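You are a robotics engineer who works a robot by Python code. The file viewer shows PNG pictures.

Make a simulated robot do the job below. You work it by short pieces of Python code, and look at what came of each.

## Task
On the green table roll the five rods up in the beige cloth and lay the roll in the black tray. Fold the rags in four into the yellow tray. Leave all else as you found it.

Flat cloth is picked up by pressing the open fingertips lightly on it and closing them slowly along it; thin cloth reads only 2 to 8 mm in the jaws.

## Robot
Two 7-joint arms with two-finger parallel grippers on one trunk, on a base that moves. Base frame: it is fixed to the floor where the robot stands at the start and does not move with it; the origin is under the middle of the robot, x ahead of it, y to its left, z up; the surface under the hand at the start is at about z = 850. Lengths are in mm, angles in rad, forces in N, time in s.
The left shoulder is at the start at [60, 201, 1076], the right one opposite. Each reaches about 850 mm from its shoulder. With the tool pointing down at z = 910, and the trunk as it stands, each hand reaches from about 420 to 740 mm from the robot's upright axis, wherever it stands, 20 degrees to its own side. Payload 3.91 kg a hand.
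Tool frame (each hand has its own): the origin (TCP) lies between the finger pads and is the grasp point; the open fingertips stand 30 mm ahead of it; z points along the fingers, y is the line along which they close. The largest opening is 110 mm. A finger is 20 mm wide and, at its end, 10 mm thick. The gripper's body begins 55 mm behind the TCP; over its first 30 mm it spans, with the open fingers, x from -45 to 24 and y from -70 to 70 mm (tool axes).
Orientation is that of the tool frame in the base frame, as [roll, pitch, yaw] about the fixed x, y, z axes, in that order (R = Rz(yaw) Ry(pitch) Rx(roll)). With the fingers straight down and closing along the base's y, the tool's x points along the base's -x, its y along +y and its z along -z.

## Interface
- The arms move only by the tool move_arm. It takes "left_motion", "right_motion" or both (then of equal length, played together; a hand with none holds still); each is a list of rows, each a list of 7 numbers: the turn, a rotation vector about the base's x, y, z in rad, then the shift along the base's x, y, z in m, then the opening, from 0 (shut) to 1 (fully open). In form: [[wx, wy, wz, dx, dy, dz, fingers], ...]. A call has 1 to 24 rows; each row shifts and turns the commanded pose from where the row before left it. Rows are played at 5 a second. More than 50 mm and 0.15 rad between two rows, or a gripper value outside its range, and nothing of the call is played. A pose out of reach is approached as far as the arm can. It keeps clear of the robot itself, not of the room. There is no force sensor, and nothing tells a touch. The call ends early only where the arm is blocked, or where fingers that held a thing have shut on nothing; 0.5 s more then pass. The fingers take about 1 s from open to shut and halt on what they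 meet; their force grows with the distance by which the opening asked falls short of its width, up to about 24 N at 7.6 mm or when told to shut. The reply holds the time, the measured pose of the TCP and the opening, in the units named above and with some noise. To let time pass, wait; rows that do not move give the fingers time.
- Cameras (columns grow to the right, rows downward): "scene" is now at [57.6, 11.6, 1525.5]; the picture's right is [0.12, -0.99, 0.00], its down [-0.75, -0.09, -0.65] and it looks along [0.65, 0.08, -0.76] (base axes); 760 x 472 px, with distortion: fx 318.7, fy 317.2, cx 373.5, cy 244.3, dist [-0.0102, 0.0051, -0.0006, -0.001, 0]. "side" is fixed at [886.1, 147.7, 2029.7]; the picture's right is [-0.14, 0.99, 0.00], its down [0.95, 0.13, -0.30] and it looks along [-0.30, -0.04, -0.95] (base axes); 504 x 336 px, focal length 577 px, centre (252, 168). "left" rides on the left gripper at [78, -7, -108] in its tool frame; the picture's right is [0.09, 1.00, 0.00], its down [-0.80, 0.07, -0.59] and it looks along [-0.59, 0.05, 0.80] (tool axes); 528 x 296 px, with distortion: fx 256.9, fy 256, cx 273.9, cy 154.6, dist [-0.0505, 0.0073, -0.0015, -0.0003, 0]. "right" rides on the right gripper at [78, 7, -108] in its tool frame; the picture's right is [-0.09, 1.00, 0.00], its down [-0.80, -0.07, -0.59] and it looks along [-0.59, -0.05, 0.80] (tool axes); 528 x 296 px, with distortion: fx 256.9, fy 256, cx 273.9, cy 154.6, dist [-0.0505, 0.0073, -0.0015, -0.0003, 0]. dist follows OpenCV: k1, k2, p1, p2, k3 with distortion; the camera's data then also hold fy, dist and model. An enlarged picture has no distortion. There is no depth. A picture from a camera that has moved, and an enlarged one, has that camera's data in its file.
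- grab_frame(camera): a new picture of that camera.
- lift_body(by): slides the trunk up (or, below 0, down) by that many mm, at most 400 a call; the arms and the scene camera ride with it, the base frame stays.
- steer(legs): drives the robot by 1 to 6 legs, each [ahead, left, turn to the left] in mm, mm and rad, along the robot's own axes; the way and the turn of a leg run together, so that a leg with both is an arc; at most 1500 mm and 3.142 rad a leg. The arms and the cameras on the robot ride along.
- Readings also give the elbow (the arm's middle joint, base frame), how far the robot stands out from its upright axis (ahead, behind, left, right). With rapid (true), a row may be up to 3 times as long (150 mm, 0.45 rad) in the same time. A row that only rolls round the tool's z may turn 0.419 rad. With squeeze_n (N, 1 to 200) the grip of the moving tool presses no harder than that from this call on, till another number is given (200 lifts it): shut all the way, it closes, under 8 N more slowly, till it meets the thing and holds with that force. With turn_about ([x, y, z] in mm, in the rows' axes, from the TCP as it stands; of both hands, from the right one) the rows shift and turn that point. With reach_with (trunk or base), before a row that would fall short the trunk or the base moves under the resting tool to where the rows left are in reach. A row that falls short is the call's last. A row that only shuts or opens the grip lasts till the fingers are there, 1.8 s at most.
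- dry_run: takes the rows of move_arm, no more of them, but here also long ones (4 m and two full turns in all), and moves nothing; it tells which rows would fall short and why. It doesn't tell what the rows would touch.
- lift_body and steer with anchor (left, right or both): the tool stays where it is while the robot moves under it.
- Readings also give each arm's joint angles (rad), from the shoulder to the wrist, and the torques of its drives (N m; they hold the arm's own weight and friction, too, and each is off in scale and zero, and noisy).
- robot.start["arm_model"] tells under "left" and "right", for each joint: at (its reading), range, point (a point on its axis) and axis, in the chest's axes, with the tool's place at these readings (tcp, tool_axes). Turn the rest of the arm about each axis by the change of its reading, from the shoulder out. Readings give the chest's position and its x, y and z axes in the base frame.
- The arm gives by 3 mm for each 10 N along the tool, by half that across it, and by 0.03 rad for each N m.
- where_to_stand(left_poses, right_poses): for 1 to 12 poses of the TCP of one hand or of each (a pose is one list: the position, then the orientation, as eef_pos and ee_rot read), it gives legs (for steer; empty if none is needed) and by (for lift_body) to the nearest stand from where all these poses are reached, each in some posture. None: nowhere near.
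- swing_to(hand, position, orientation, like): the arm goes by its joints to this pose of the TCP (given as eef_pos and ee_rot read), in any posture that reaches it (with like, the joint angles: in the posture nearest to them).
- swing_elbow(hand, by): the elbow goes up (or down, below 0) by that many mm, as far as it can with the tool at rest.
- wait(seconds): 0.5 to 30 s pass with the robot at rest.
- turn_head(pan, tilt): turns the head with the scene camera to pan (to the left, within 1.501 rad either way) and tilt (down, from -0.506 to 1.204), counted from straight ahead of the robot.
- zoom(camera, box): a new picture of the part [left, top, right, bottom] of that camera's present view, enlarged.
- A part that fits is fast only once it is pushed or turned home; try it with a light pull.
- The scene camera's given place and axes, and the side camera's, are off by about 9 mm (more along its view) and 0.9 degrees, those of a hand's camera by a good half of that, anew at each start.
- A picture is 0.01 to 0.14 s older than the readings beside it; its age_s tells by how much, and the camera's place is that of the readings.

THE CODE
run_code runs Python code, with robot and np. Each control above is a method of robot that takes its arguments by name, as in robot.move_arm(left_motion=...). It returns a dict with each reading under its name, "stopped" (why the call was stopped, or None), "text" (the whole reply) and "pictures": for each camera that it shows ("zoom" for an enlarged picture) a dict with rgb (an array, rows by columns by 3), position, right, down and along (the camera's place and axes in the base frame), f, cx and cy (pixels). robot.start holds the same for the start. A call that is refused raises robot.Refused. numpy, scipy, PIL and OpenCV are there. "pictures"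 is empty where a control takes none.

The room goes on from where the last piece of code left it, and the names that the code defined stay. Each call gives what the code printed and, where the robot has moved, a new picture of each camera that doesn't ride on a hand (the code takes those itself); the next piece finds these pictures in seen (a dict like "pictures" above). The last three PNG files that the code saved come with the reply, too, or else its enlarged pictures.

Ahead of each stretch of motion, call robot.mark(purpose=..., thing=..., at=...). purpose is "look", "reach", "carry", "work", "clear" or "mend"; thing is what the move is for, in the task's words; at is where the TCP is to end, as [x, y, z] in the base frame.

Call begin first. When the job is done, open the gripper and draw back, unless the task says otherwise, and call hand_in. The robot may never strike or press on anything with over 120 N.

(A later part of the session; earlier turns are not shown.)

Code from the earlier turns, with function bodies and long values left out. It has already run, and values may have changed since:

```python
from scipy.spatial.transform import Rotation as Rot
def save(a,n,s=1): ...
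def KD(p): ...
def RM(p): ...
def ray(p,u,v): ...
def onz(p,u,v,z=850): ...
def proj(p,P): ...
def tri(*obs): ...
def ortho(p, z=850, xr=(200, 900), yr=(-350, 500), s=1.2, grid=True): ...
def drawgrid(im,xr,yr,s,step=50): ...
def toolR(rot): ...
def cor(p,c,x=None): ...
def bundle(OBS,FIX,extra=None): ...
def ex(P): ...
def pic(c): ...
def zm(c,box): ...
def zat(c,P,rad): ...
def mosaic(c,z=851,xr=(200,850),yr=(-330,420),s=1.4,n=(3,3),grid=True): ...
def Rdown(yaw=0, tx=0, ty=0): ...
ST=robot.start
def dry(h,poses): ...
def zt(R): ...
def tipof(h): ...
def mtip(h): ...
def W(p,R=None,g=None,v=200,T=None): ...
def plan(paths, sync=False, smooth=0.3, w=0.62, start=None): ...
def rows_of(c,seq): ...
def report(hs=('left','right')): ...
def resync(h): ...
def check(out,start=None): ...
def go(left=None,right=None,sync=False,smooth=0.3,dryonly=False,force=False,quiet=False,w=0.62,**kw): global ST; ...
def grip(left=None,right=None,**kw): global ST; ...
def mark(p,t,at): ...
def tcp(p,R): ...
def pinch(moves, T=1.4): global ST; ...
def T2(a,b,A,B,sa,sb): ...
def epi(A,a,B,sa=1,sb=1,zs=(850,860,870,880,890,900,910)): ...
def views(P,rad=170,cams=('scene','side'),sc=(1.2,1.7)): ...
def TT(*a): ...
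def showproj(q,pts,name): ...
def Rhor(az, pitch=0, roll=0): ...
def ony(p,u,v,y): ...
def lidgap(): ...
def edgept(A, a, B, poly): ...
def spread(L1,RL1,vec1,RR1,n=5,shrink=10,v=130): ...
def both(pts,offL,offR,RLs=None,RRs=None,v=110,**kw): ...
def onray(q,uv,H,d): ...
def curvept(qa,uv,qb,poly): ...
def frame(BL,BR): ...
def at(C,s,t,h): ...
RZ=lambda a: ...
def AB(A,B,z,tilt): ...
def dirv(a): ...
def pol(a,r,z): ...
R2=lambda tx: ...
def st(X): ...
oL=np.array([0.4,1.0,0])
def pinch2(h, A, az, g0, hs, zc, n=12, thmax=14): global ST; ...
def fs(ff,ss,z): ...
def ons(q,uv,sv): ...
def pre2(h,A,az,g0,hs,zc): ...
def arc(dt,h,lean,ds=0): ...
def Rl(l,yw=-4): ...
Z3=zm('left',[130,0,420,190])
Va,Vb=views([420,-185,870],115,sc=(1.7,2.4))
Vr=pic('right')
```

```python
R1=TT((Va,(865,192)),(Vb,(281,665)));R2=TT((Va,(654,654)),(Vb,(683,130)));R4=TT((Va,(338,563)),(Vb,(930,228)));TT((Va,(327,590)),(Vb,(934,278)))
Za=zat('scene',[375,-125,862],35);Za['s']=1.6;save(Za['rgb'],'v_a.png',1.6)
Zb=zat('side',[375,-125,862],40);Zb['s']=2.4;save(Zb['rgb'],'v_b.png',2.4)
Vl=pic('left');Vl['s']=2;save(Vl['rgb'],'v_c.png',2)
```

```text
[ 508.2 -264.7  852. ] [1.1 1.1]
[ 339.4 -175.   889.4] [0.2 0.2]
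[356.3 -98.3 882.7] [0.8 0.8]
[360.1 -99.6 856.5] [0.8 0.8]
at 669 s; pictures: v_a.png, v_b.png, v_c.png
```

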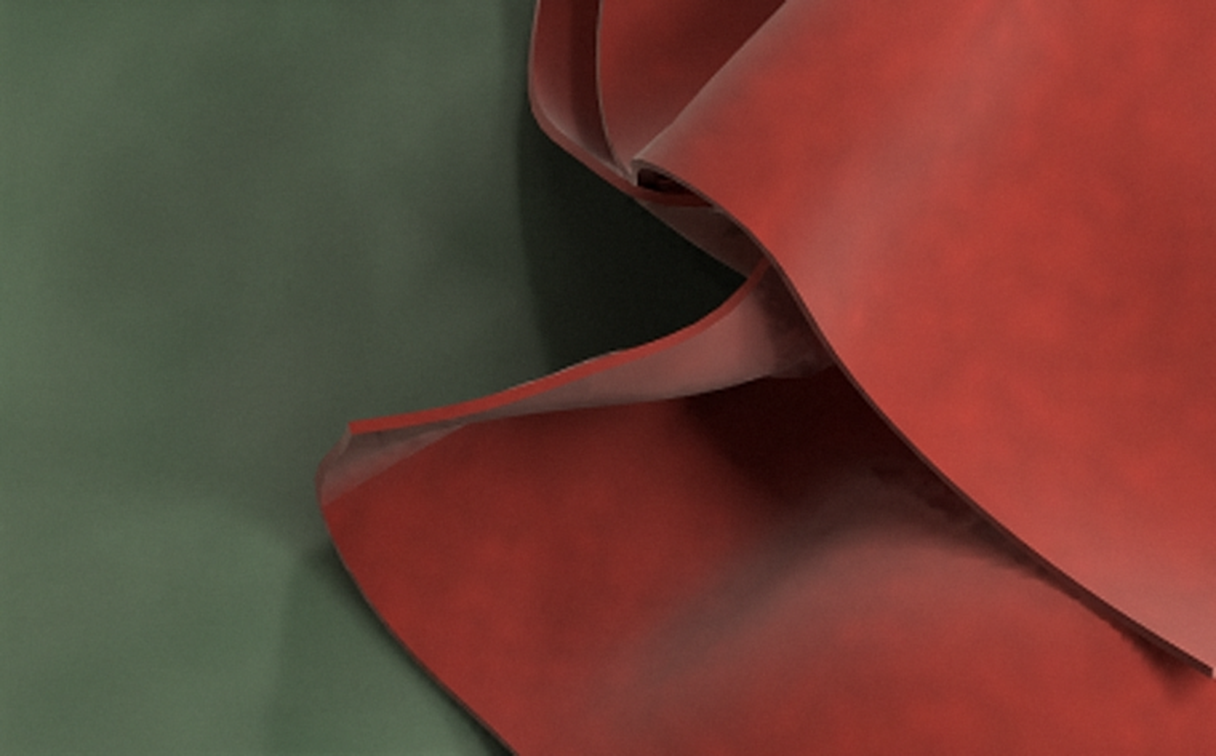

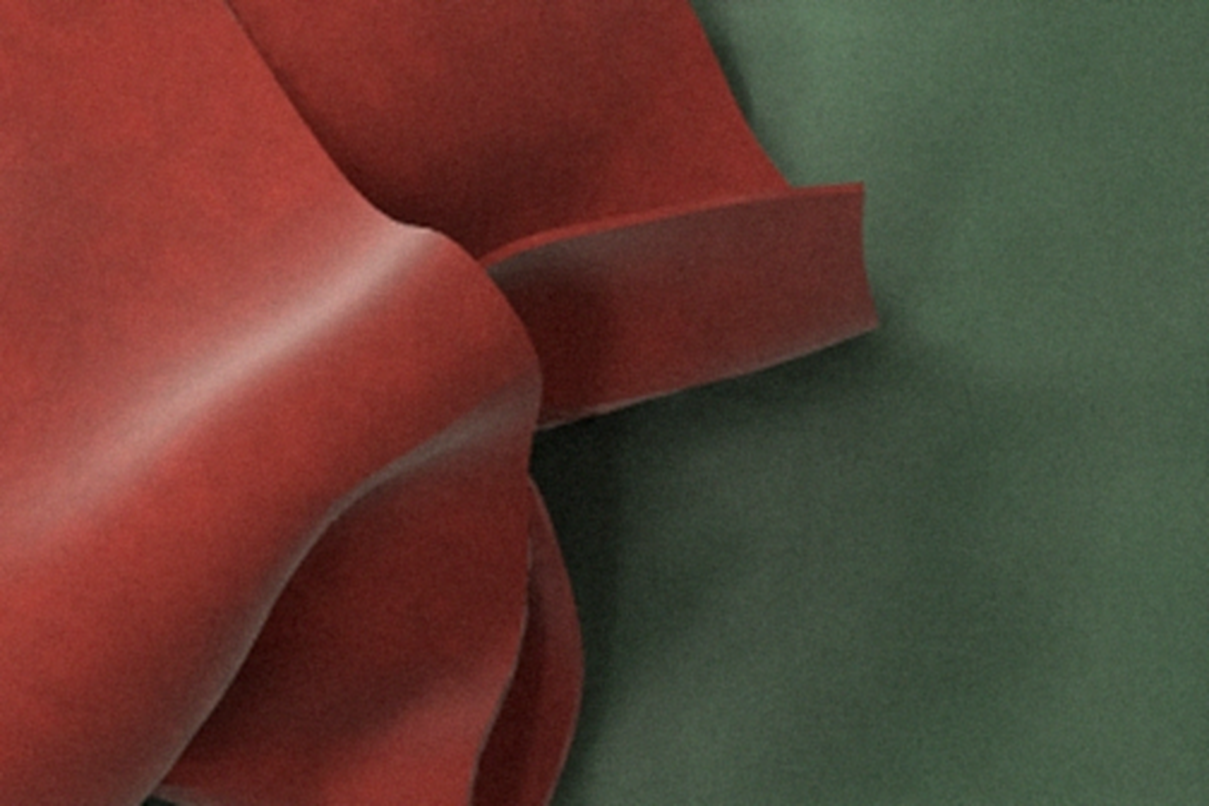

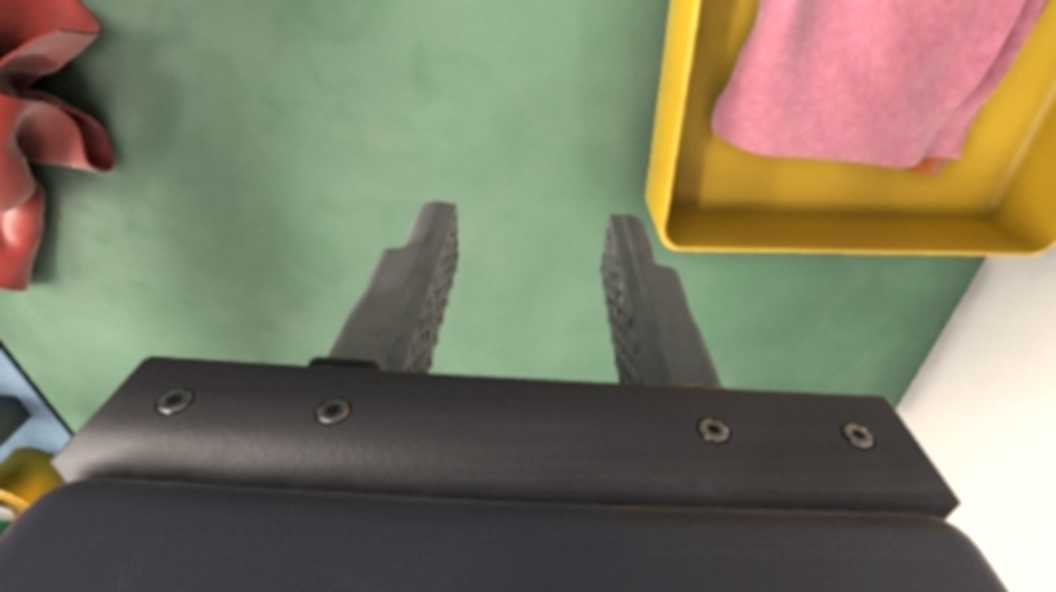

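```python
R4=TT((Za,(351,423)),(Zb,(863,184)))
top=[curvept(Zb,uv,Za,[(351,423),(450,408),(540,378),(620,352),(700,320),(765,265)]) for uv in [(750,193),(650,213),(560,232)]]
bot=TT((Za,(320,480)),(Zb,(879,326)))
d=top[1]-R4;azt=np.degrees(np.arctan2(d[1],d[0]));print(azt)
Rr=Rdown(azt+180)
tp=R4+dirv(azt)*9;tp[2]=862;tp=tp+[1.5,0,0]+oL;print(tp)
mark('reach','red rag',tcp(tp,Rr))
go(left=[W([372,-70,950],Rdown(azt+150),26,v=170),W(tp+[0,0,42],Rr,26,v=90)])
Z3=zm('left',[180,30,370,180]);Z3['s']=2.2;save(Z3['rgb'],'v_c.png',2.2)
Za=zat('scene',[362,-112,875],45);Za['s']=1.4;save(Za['rgb'],'v_a.png',1.4)
```

```text
[356.5 -98.2 882.9] [0.9 0.9]
(750, 193) [ 360.  -110.   884.7] 0.0 [487. 396.]
(650, 213) [ 364.2 -119.4  885.5] 0.0 [587. 363.]
(560, 232) [ 368.1 -127.8  886.5] 0.1 [675. 330.]
[361.1 -98.9 858.7] [0.6 0.6]
-70.17937919018279
[ 361.451 -105.659  862.   ]
left tip [ 363.1 -107.   902.7] err [ 1.6 -1.4 -1.3] rot err 0.007 open 25.5 elbow [175.0, 34.1, 1346.0] q [-1.14  0.95 -0.48  1.68  0.18  0.84  2.58] tau [ -4.4 -10.8  -0.6  -3.8  -0.    0.    0. ]
t 673.9 out [670.0, 290.0, 290.0, 370.0] chest [2.3, -1.2, 1075.7] base [-3.0, -1.9, -0.001]
at 674 s; pictures: scene, side, v_c.png, v_a.png
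```

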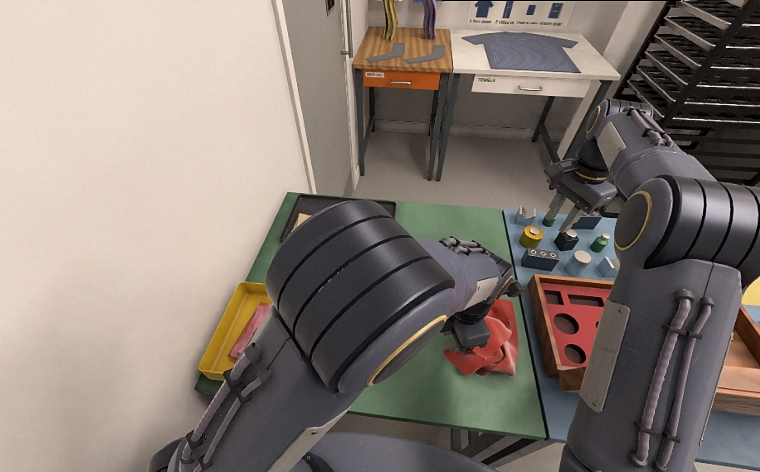

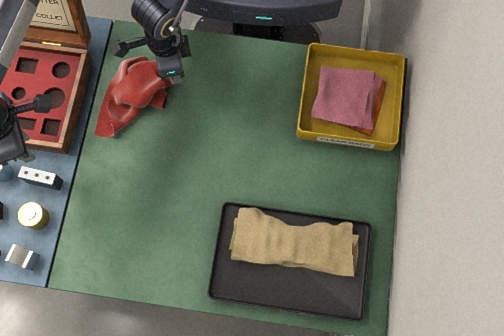

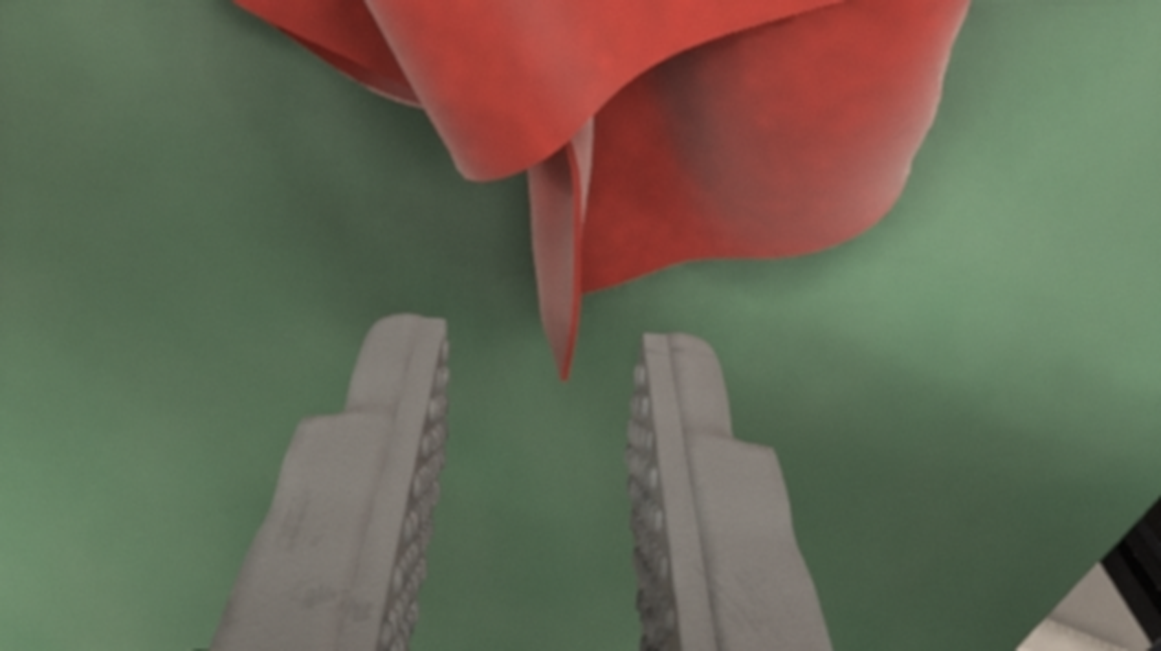

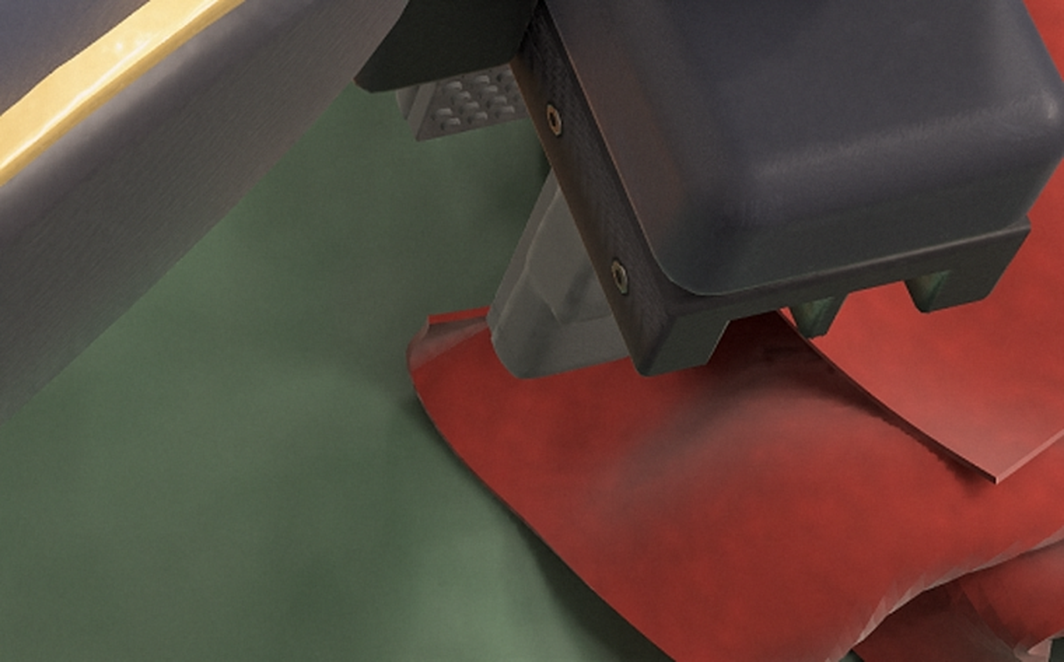

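```python
tp2=tp+[-2,0,3.5]
go(left=[W(tp2,Rr,20,v=60)],smooth=0.2)
grip(left=0)
Z3=zm('left',[180,30,370,180]);Z3['s']=2.2;save(Z3['rgb'],'v_c.png',2.2)
if 1.0<ST['left_opening']<3.5:
    mark('work','red rag',tcp(np.array([530,40,1225.]),Rdown(90)))
    go(left=[W([368,-112,920],Rr,v=80),W([400,-120,1030],Rdown(105),v=130)])
    Va,Vb=views([420,-160,930],150,sc=(1.3,1.8))
```

```text
left tip [ 360.4 -106.8  864. ] err [ 0.9 -1.2 -1.5] rot err 0.005 open 19.6 elbow [189.0, 20.0, 1330.0] q [-1.11  1.02 -0.45  1.7   0.21  0.74  2.56] tau [ -5.  -11.3  -0.7  -3.4  -0.   -0.1   0. ]
t 675.3 out [670.0, 290.0, 300.0, 370.0] chest [2.3, -1.2, 1075.7] base [-3.0, -1.9, -0.001]
open 1.8 30.6 None
left tip [ 401.7 -121.2 1028.6] err [ 1.7 -1.2 -1.4] rot err 0.007 open 1.8 elbow [168.0, 64.0, 1365.0] q [-1.13  0.84 -0.51  1.37  0.12  1.24  2.51] tau [ -5.9 -11.   -0.6  -4.8  -0.1   0.1   0. ]
t 678.6 out [670.0, 290.0, 290.0, 370.0] chest [2.4, -1.2, 1075.7] base [-3.0, -1.9, -0.001]
at 679 s; pictures: scene, side, v_c.png, v_scene.png, v_side.png
```

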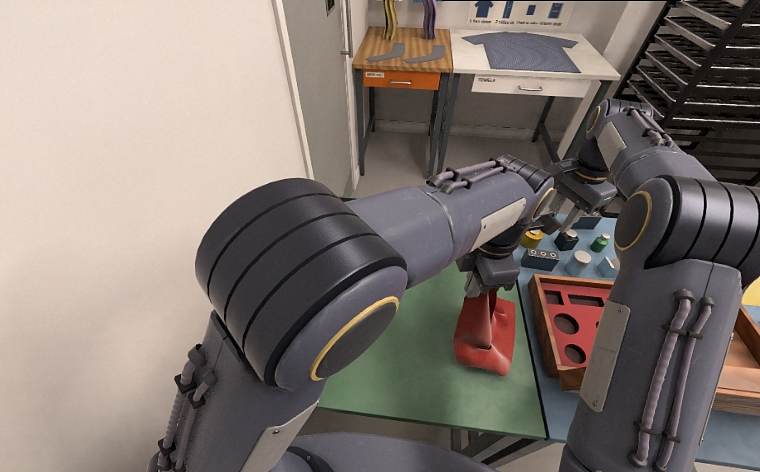

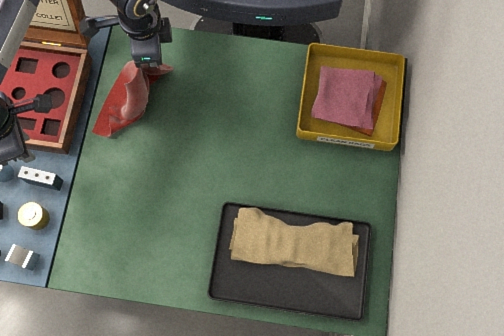

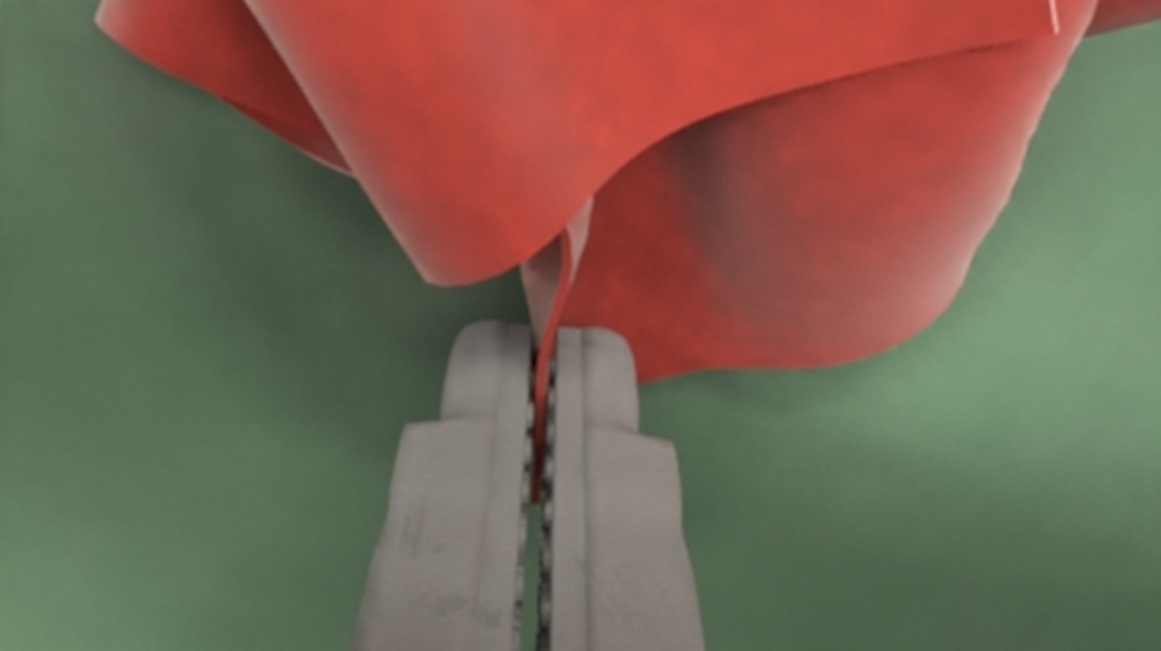

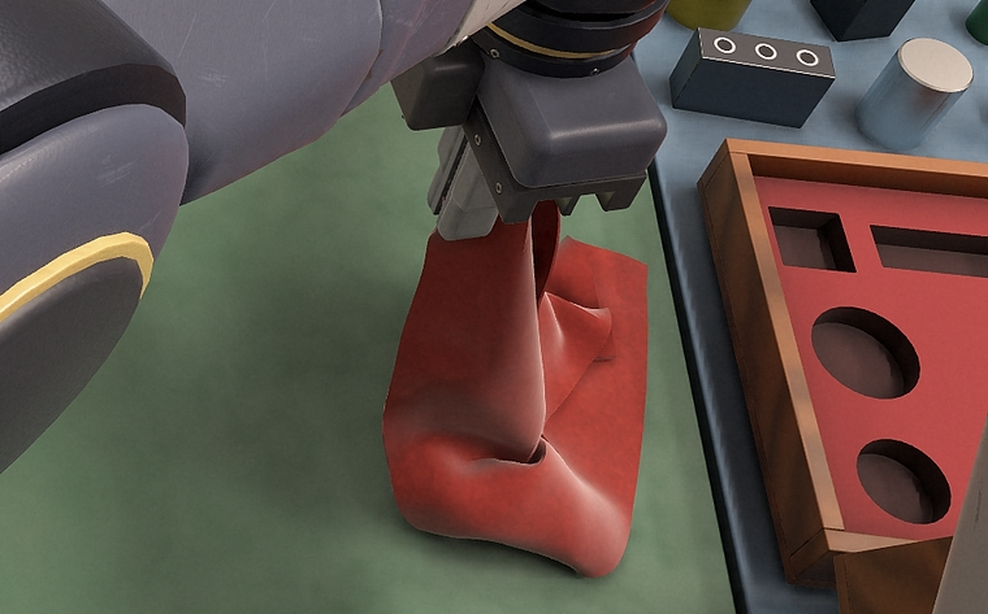

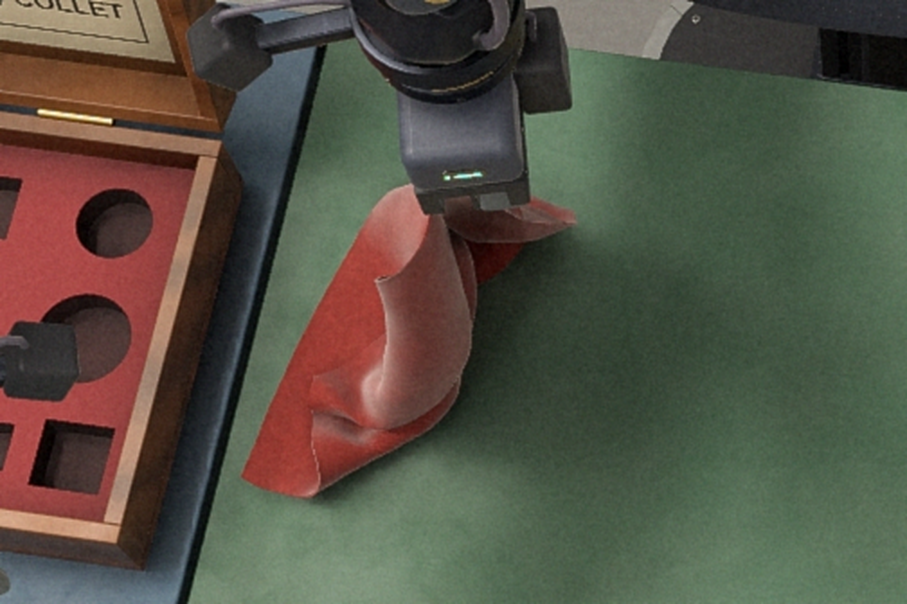

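```python
go(left=[W([455,-80,1150],Rdown(100,8),v=140),W([510,10,1225],Rdown(93,18),v=140),W([545,70,1240],Rdown(90,22),v=100)])
robot.wait(seconds=1.5)
Za=zm('scene',[320,130,440,290]);Za['s']=1.6;save(Za['rgb'],'v_a.png',1.6)
Zb=zm('side',[180,70,300,190]);Zb['s']=2.2;save(Zb['rgb'],'v_b.png',2.2)
Vl=pic('left');Vl['s']=2;save(Vl['rgb'],'v_c.png',2)
```

```text
Traceback (most recent call last):
  File "code266", line 1, in <module>
    go(left=[W([455,-80,1150],Rdown(100,8),v=140),W([510,10,1225],Rdown(93,18),v=140),W([545,70,1240],Rdown(90,22),v=100)])
    ~~^^^^^^^^^^^^^^^^^^^^^^^^^^^^^^^^^^^^^^^^^^^^^^^^^^^^^^^^^^^^^^^^^^^^^^^^^^^^^^^^^^^^^^^^^^^^^^^^^^^^^^^^^^^^^^^^^^^^^
  File "code15", line 63, in go
    if 'every row' not in t and not force: raise RuntimeError(t)
                                           ^^^^^^^^^^^^^^^^^^^^^
RuntimeError: left hand would fall short: row 10, 11, 12, 13, 15 (row 10: joint 6 at its end (1 is at the shoulder); short by 15.0 mm and 0.035 rad; the last pose is in reach with the trunk moved by 50.0 mm; with reach_with the robot looks for a place from which the rows are in reach)
at 680 s; pictures: scene, side
```

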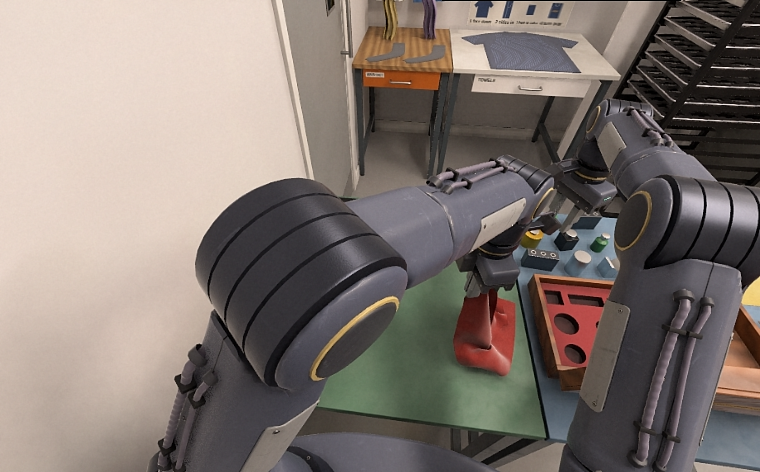

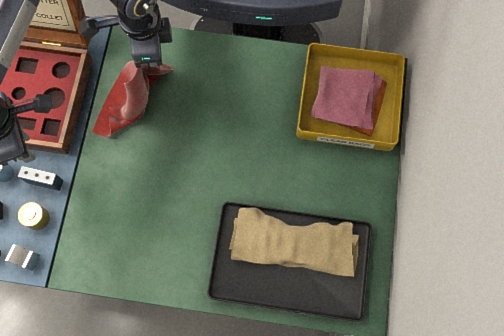

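```python
go(left=[W([455,-80,1150],Rdown(100,3,-6),v=140),W([505,10,1220],Rdown(93,10,-12),v=140),W([535,70,1235],Rdown(90,18,-12),v=100)])
robot.wait(seconds=1.5)
Za=zm('scene',[310,130,440,290]);Za['s']=1.6;save(Za['rgb'],'v_a.png',1.6)
Zb=zm('side',[180,70,300,190]);Zb['s']=2.2;save(Zb['rgb'],'v_b.png',2.2)
Vl=pic('left');Vl['s']=2;save(Vl['rgb'],'v_c.png',2)
```

```text
left tip [ 536.6   69.5 1233.9] err [ 1.6 -0.5 -1.1] rot err 0.004 open 1.8 elbow [207.0, 114.0, 1368.0] q [-0.89  0.76 -0.64  0.77 -0.27  1.75  1.85] tau [-7.  -9.9 -0.4 -5.  -0.5 -0.2  0. ]
t 683.5 out [670.0, 290.0, 300.0, 370.0] chest [2.6, -0.8, 1075.7] base [-3.0, -1.9, -0.001]
at 686 s; pictures: scene, side, v_a.png, v_b.png, v_c.png
```

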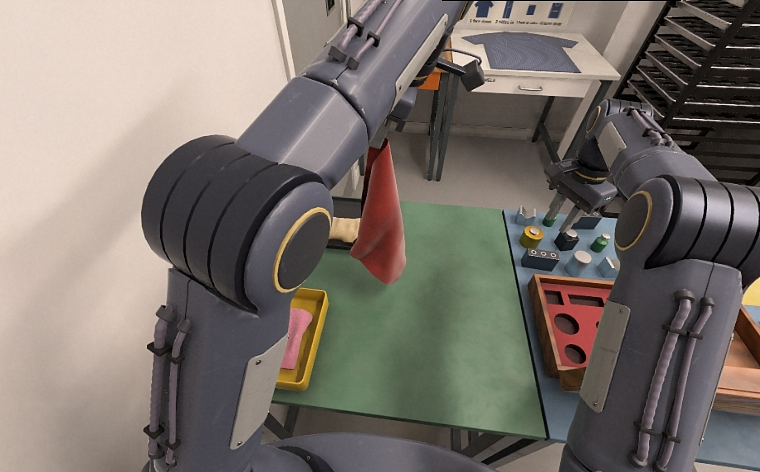

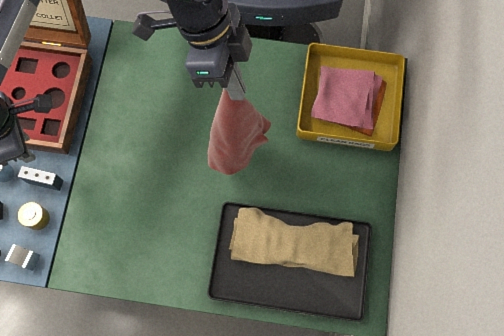

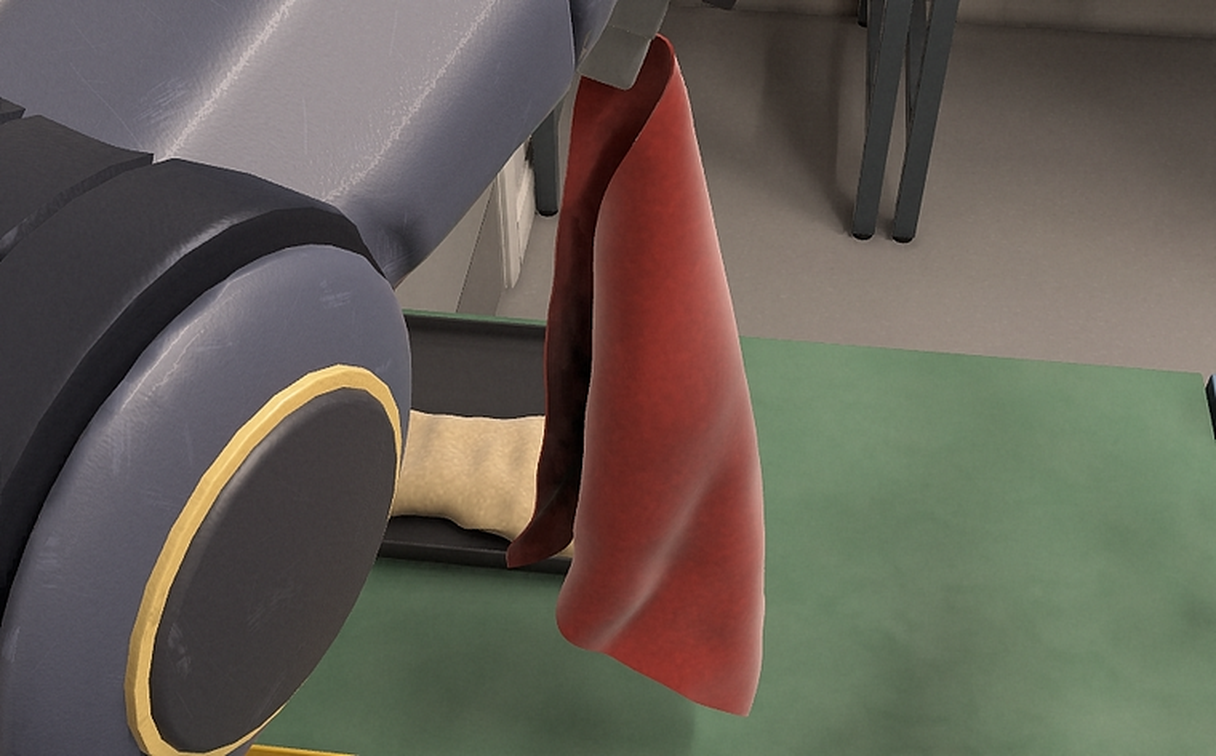

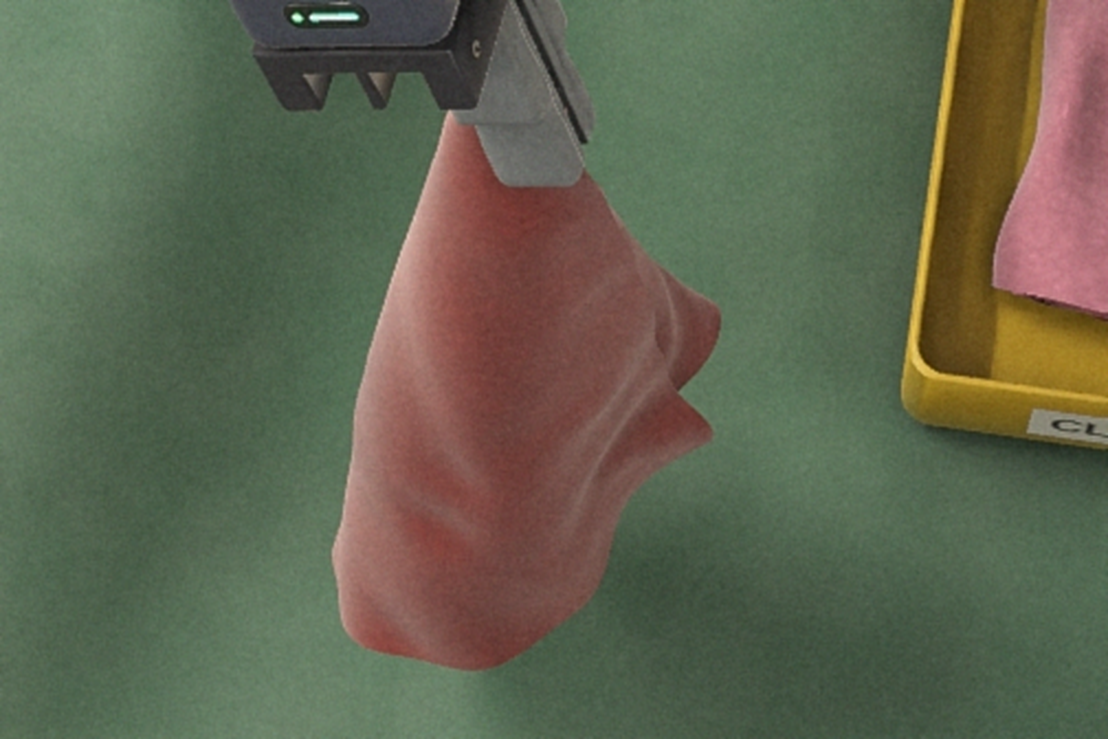

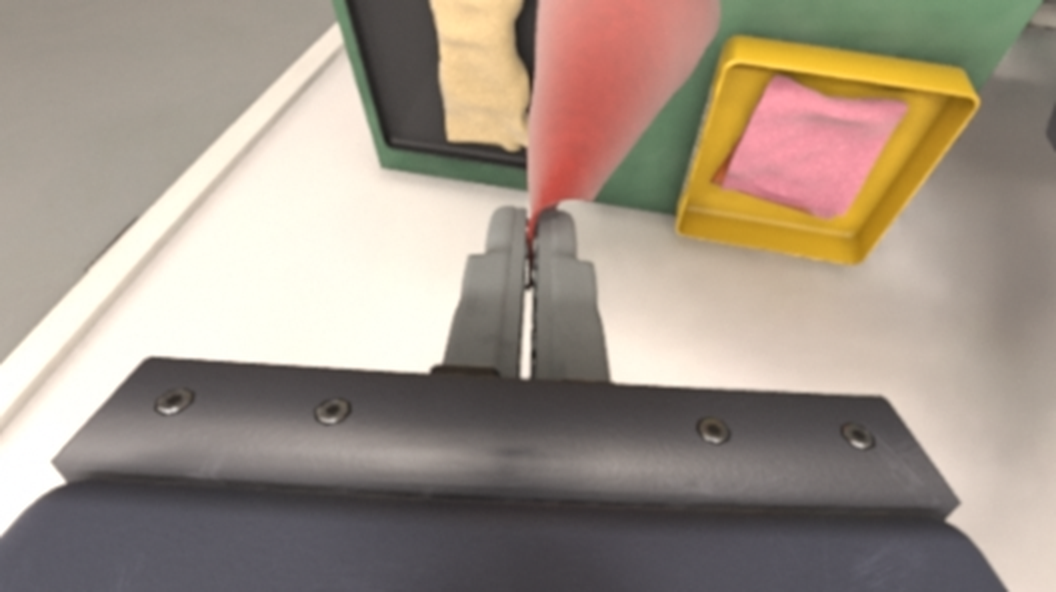

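```python
def Rlh(yaw,lean): return RZ(yaw)*Rdown(0,0,-lean)
Lp=[W([525,68,1235],Rot.from_euler('y',-8,degrees=True)*Rlh(45,20),v=80),W([515,66,1235],Rlh(0,26),v=80),W([508,62,1235],Rlh(-40,28),v=80),W([505,58,1235],Rlh(-78,28),v=80)]
Rp=[W(None,T=1.6),W([585,-200,1060],Rdown(-80,40),24,v=160),W([545,-64,1030],Rhor(88,8),24,v=140)]
go(left=Lp,right=Rp,dryonly=True,w=0.65)
mark('reach','red rag',tcp(np.array([545,-64,1030.]),Rhor(88,8)))
go(left=Lp,right=Rp,w=0.65);lidgap()
robot.wait(seconds=1.5)
Za=zm('scene',[330,140,460,300]);Za['s']=1.6;save(Za['rgb'],'v_a.png',1.6)
Zb=zm('side',[170,60,300,185]);Zb['s']=2.2;save(Zb['rgb'],'v_b.png',2.2)
Vr=pic('right');Vr['s']=2.4;save(Vr['rgb'],'v_c.png',2.4)
```

```text
24 rows; every row is in reach
left tip [ 506.7   57.1 1232.8] err [ 1.7 -0.9 -2.2] rot err 0.006 open 1.8 elbow [190.0, 258.0, 1382.0] q [-0.38  0.43 -0.04  1.07  0.1   1.52 -1.03] tau [-6.9 -8.4  1.8 -5.3  0.6 -0.4  0. ]
right tip [ 543.8  -66.3 1030.2] err [-1.2 -2.3  0.2] rot err 0.004 open 23.5 elbow [305.0, -319.0, 1277.0] q [ 0.17  0.82 -0.05  1.47  1.13  1.38  0.83] tau [ -7.2 -15.6   3.5  -3.8   0.8   0.7  -0. ]
t 694.0 out [600.0, 290.0, 330.0, 380.0] chest [2.5, -0.3, 1075.3] base [-3.0, -1.9, -0.001]
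lid gap 23
at 696 s; pictures: scene, side, v_a.png, v_b.png, v_c.png
```

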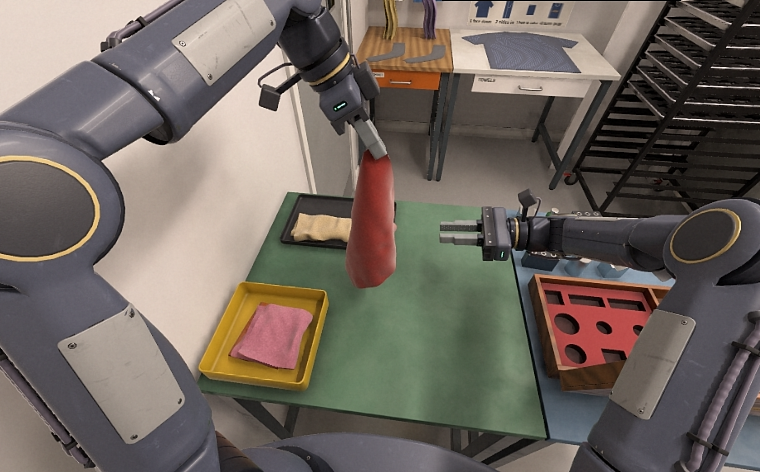

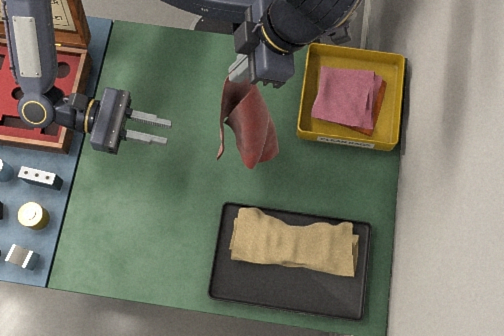

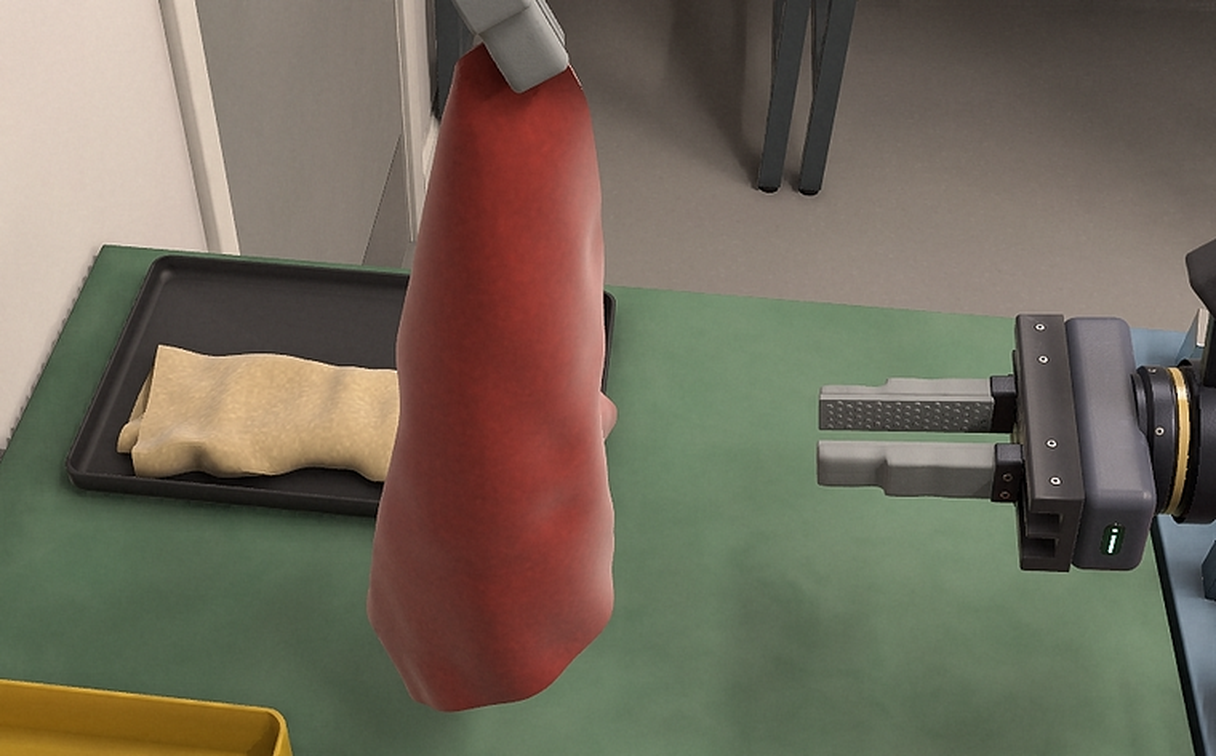

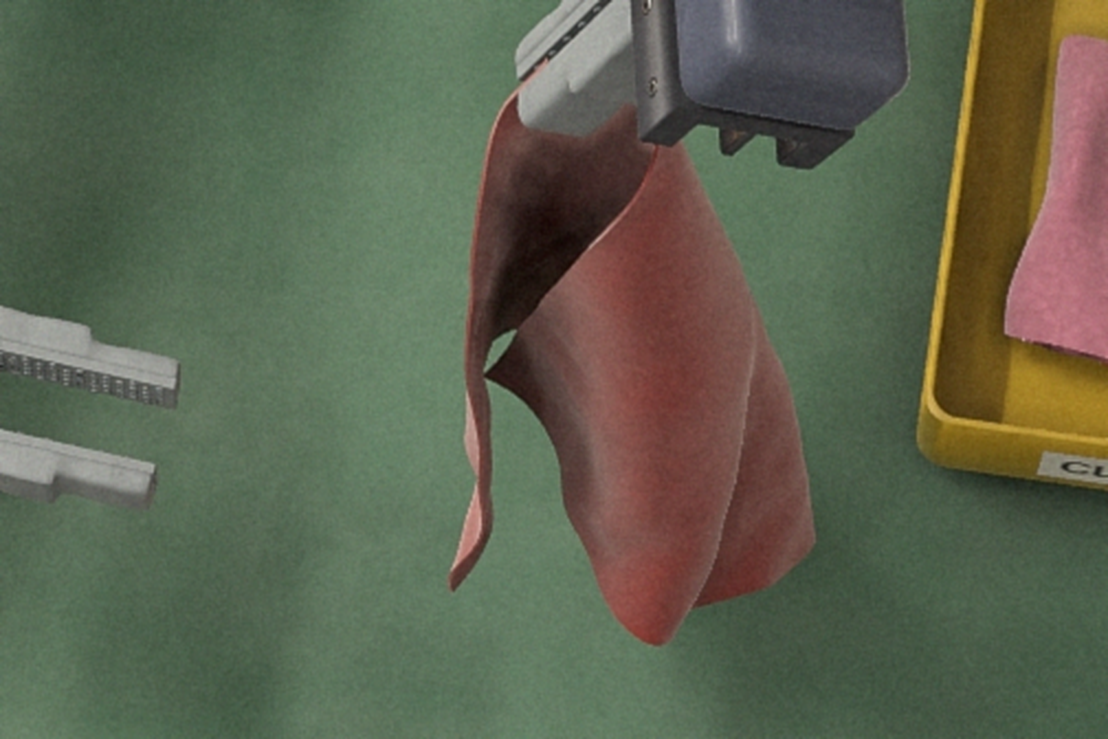

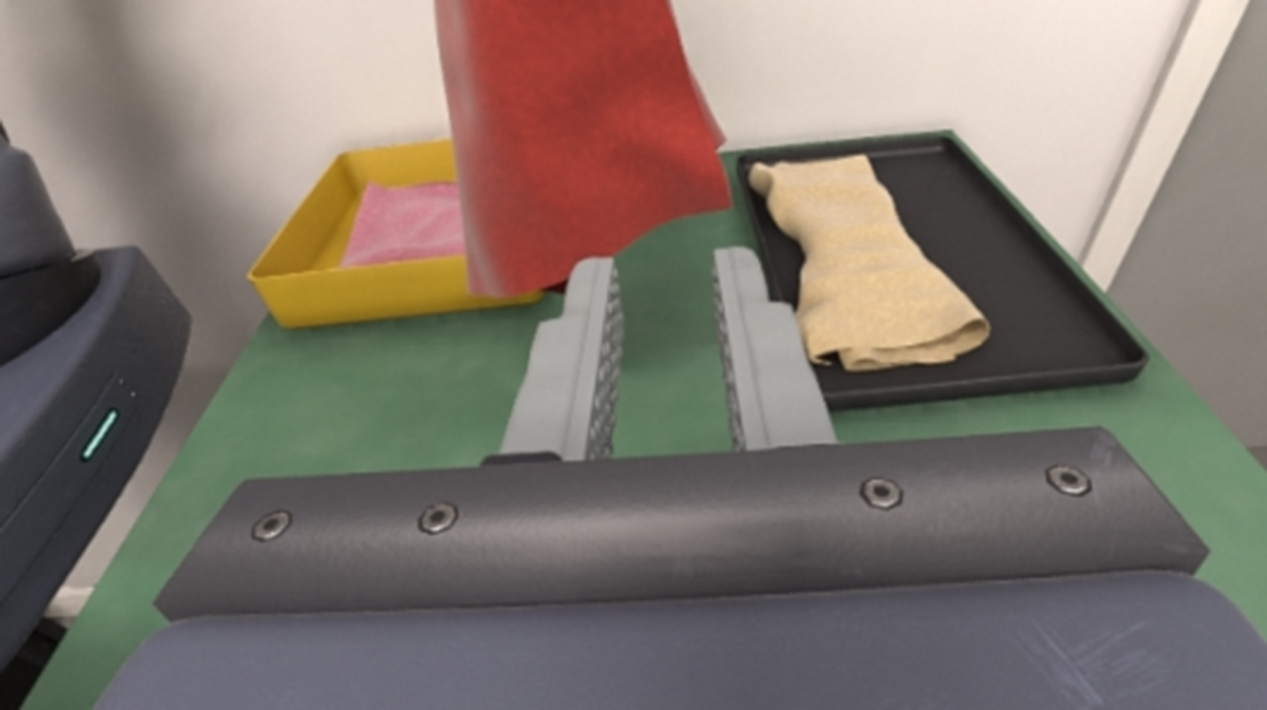

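```python
mark('work','red rag',tcp(np.array([500,35,1238.]),Rlh(-84,47)))
go(left=[W([500,35,1238],Rlh(-84,47),v=60)],w=0.4)
robot.wait(seconds=1.5)
Za=zm('scene',[330,140,460,300]);Za['s']=1.6;save(Za['rgb'],'v_a.png',1.6)
Zb=zm('side',[170,60,300,185]);Zb['s']=2.2;save(Zb['rgb'],'v_b.png',2.2)
Vr=pic('right');Vr['s']=2.4;save(Vr['rgb'],'v_c.png',2.4)
```

```text
left tip [ 501.7   33.8 1236.5] err [ 1.7 -1.2 -1.5] rot err 0.007 open 1.8 elbow [180.0, 286.0, 1380.0] q [-0.21  0.37  0.06  1.24  0.42  1.34 -1.28] tau [-6.  -8.2  2.2 -5.1  1.2 -0.3 -0. ]
t 697.7 out [600.0, 290.0, 360.0, 380.0] chest [2.5, -0.2, 1075.3] base [-3.0, -1.9, -0.001]
at 700 s; pictures: scene, side, v_a.png, v_b.png, v_c.png
```

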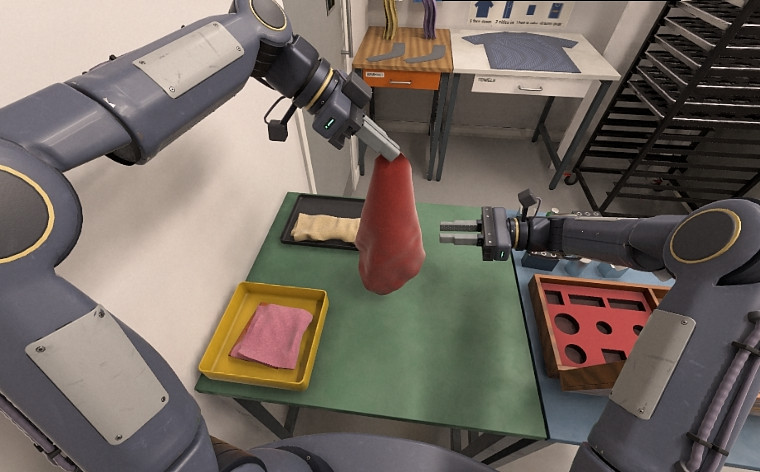

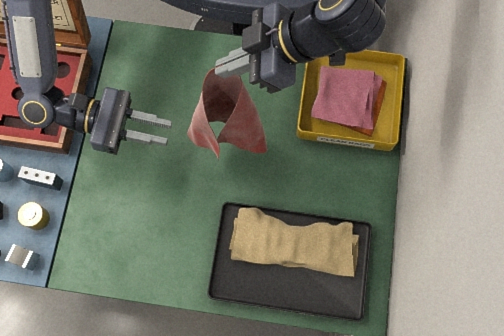

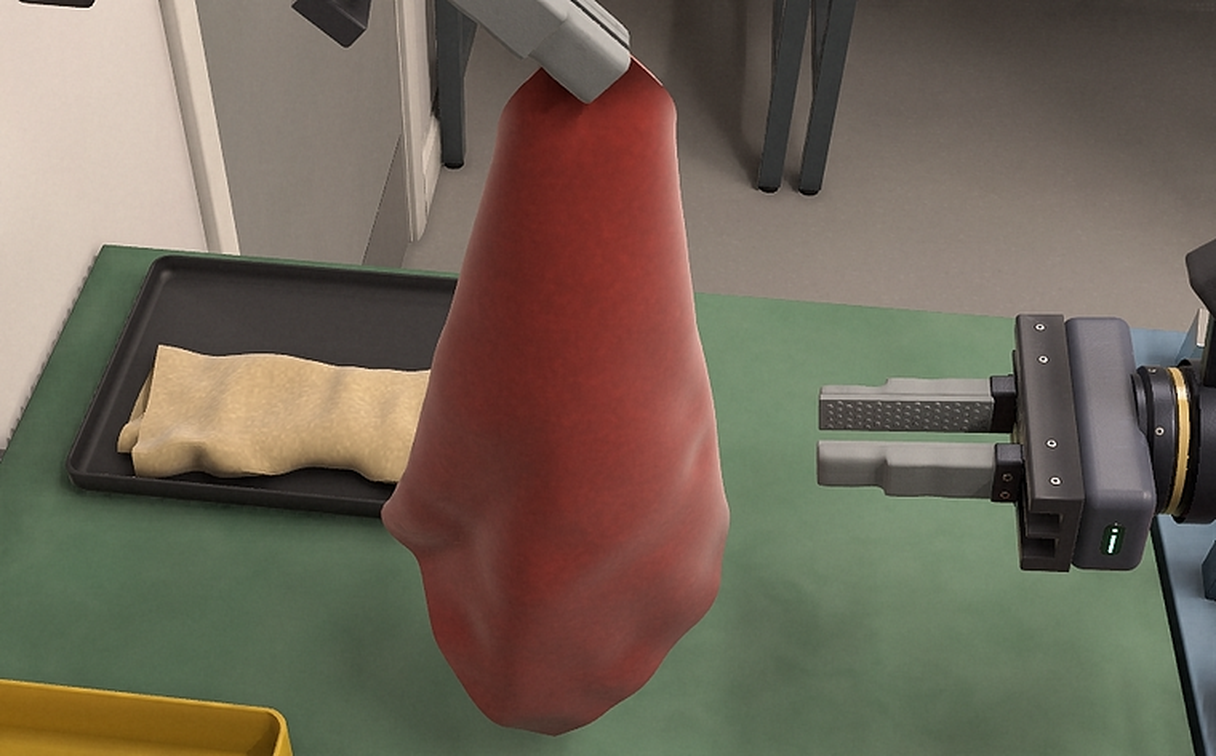

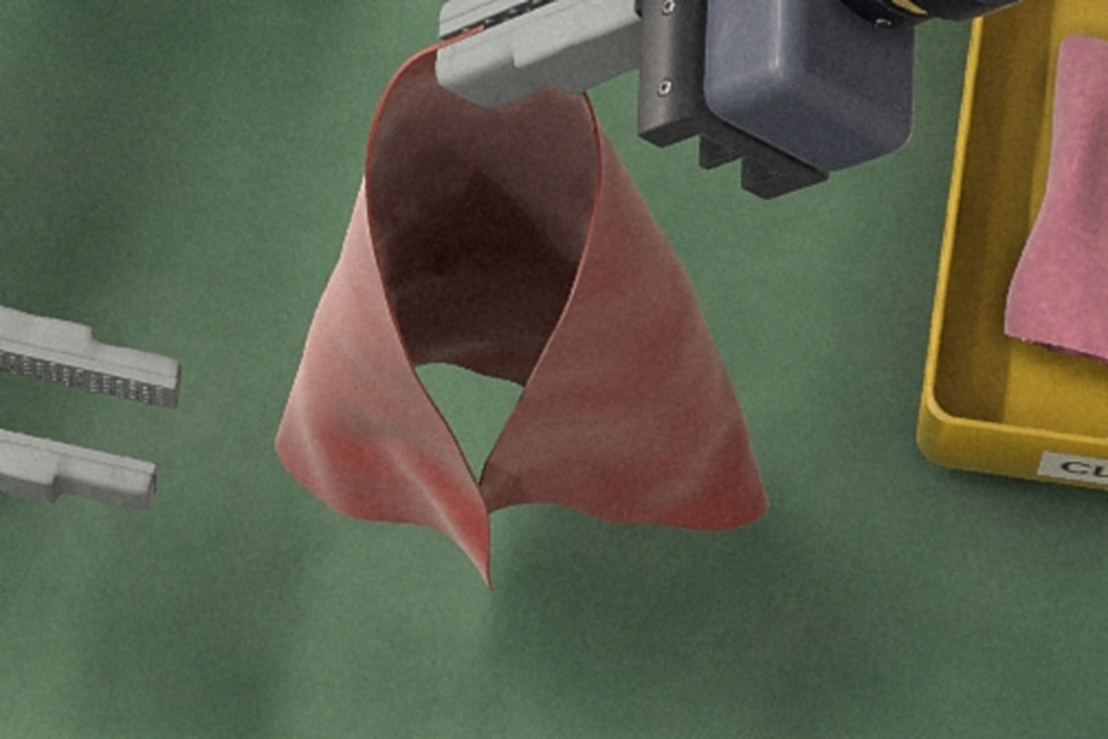

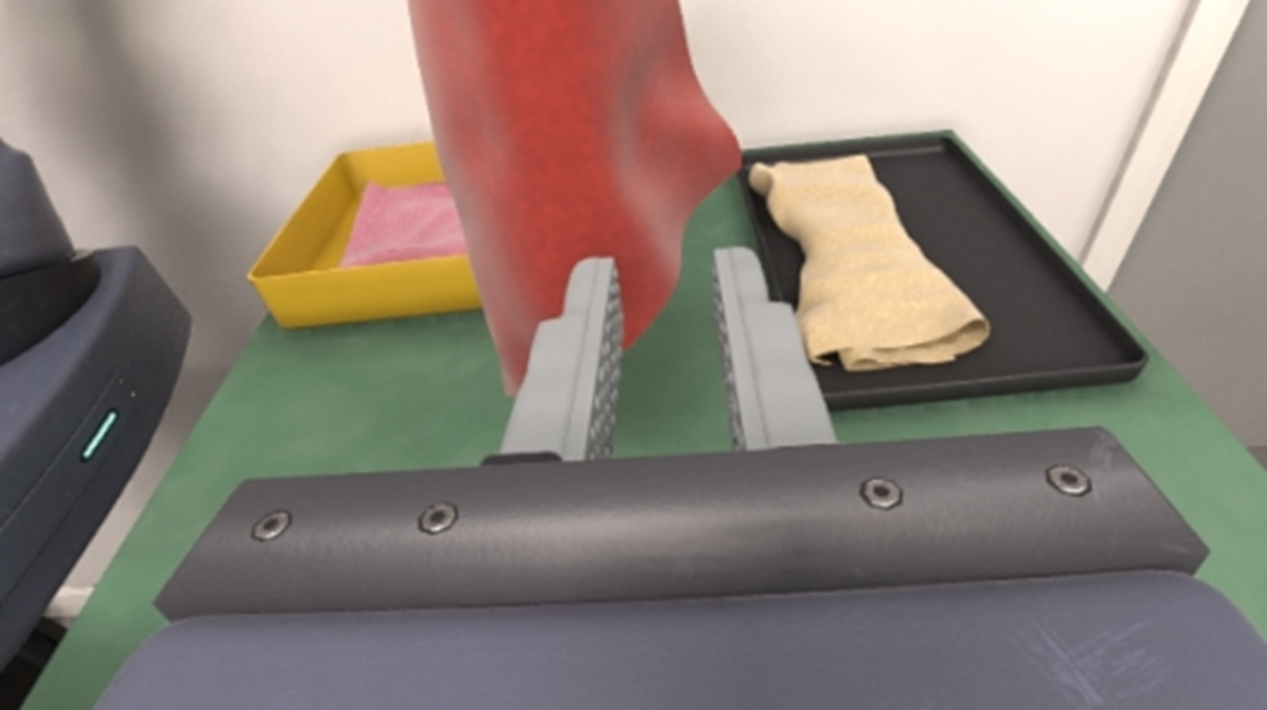

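```python
RR2=Rhor(114,10)
Lp=[W([480,25,1236],Rlh(-120,47),v=60)]
Rp=[W([545,-52,1108],RR2,26,v=90)]
go(left=Lp,right=Rp,dryonly=True,w=0.45)
mark('reach','red rag',tcp(Rp[0]['p'],RR2))
go(left=Lp,right=Rp,w=0.45);lidgap()
robot.wait(seconds=1.5)
Za=zm('scene',[345,150,465,290]);Za['s']=1.6;save(Za['rgb'],'v_a.png',1.6)
Zb=zm('side',[165,55,275,160]);Zb['s']=2.2;save(Zb['rgb'],'v_b.png',2.2)
Vr=zm('right',[170,0,370,200]);Vr['s']=2.6;save(Vr['rgb'],'v_c.png',2.6)
```

```text
9 rows; every row is in reach
left tip [ 481.4   24.5 1233.6] err [ 1.4 -0.5 -2.4] rot err 0.007 open 1.8 elbow [268.0, 251.0, 1339.0] q [-0.2   0.68  0.14  0.81  0.41  1.89 -1.61] tau [ -8.2 -11.3   2.2  -5.    1.3   0.2  -0. ]
right tip [ 544.2  -54.  1108.6] err [-0.8 -2.   0.6] rot err 0.004 open 26.5 elbow [339.0, -282.0, 1250.0] q [ 0.06  0.97 -0.    0.92  0.91  1.85  1.18] tau [ -7.8 -18.    3.3  -4.9   1.1   0.3  -0. ]
t 704.7 out [700.0, 290.0, 320.0, 350.0] chest [3.0, -0.2, 1076.6] base [-3.0, -1.9, -0.001]
lid gap 20
at 707 s; pictures: scene, side, v_a.png, v_b.png, v_c.png
```

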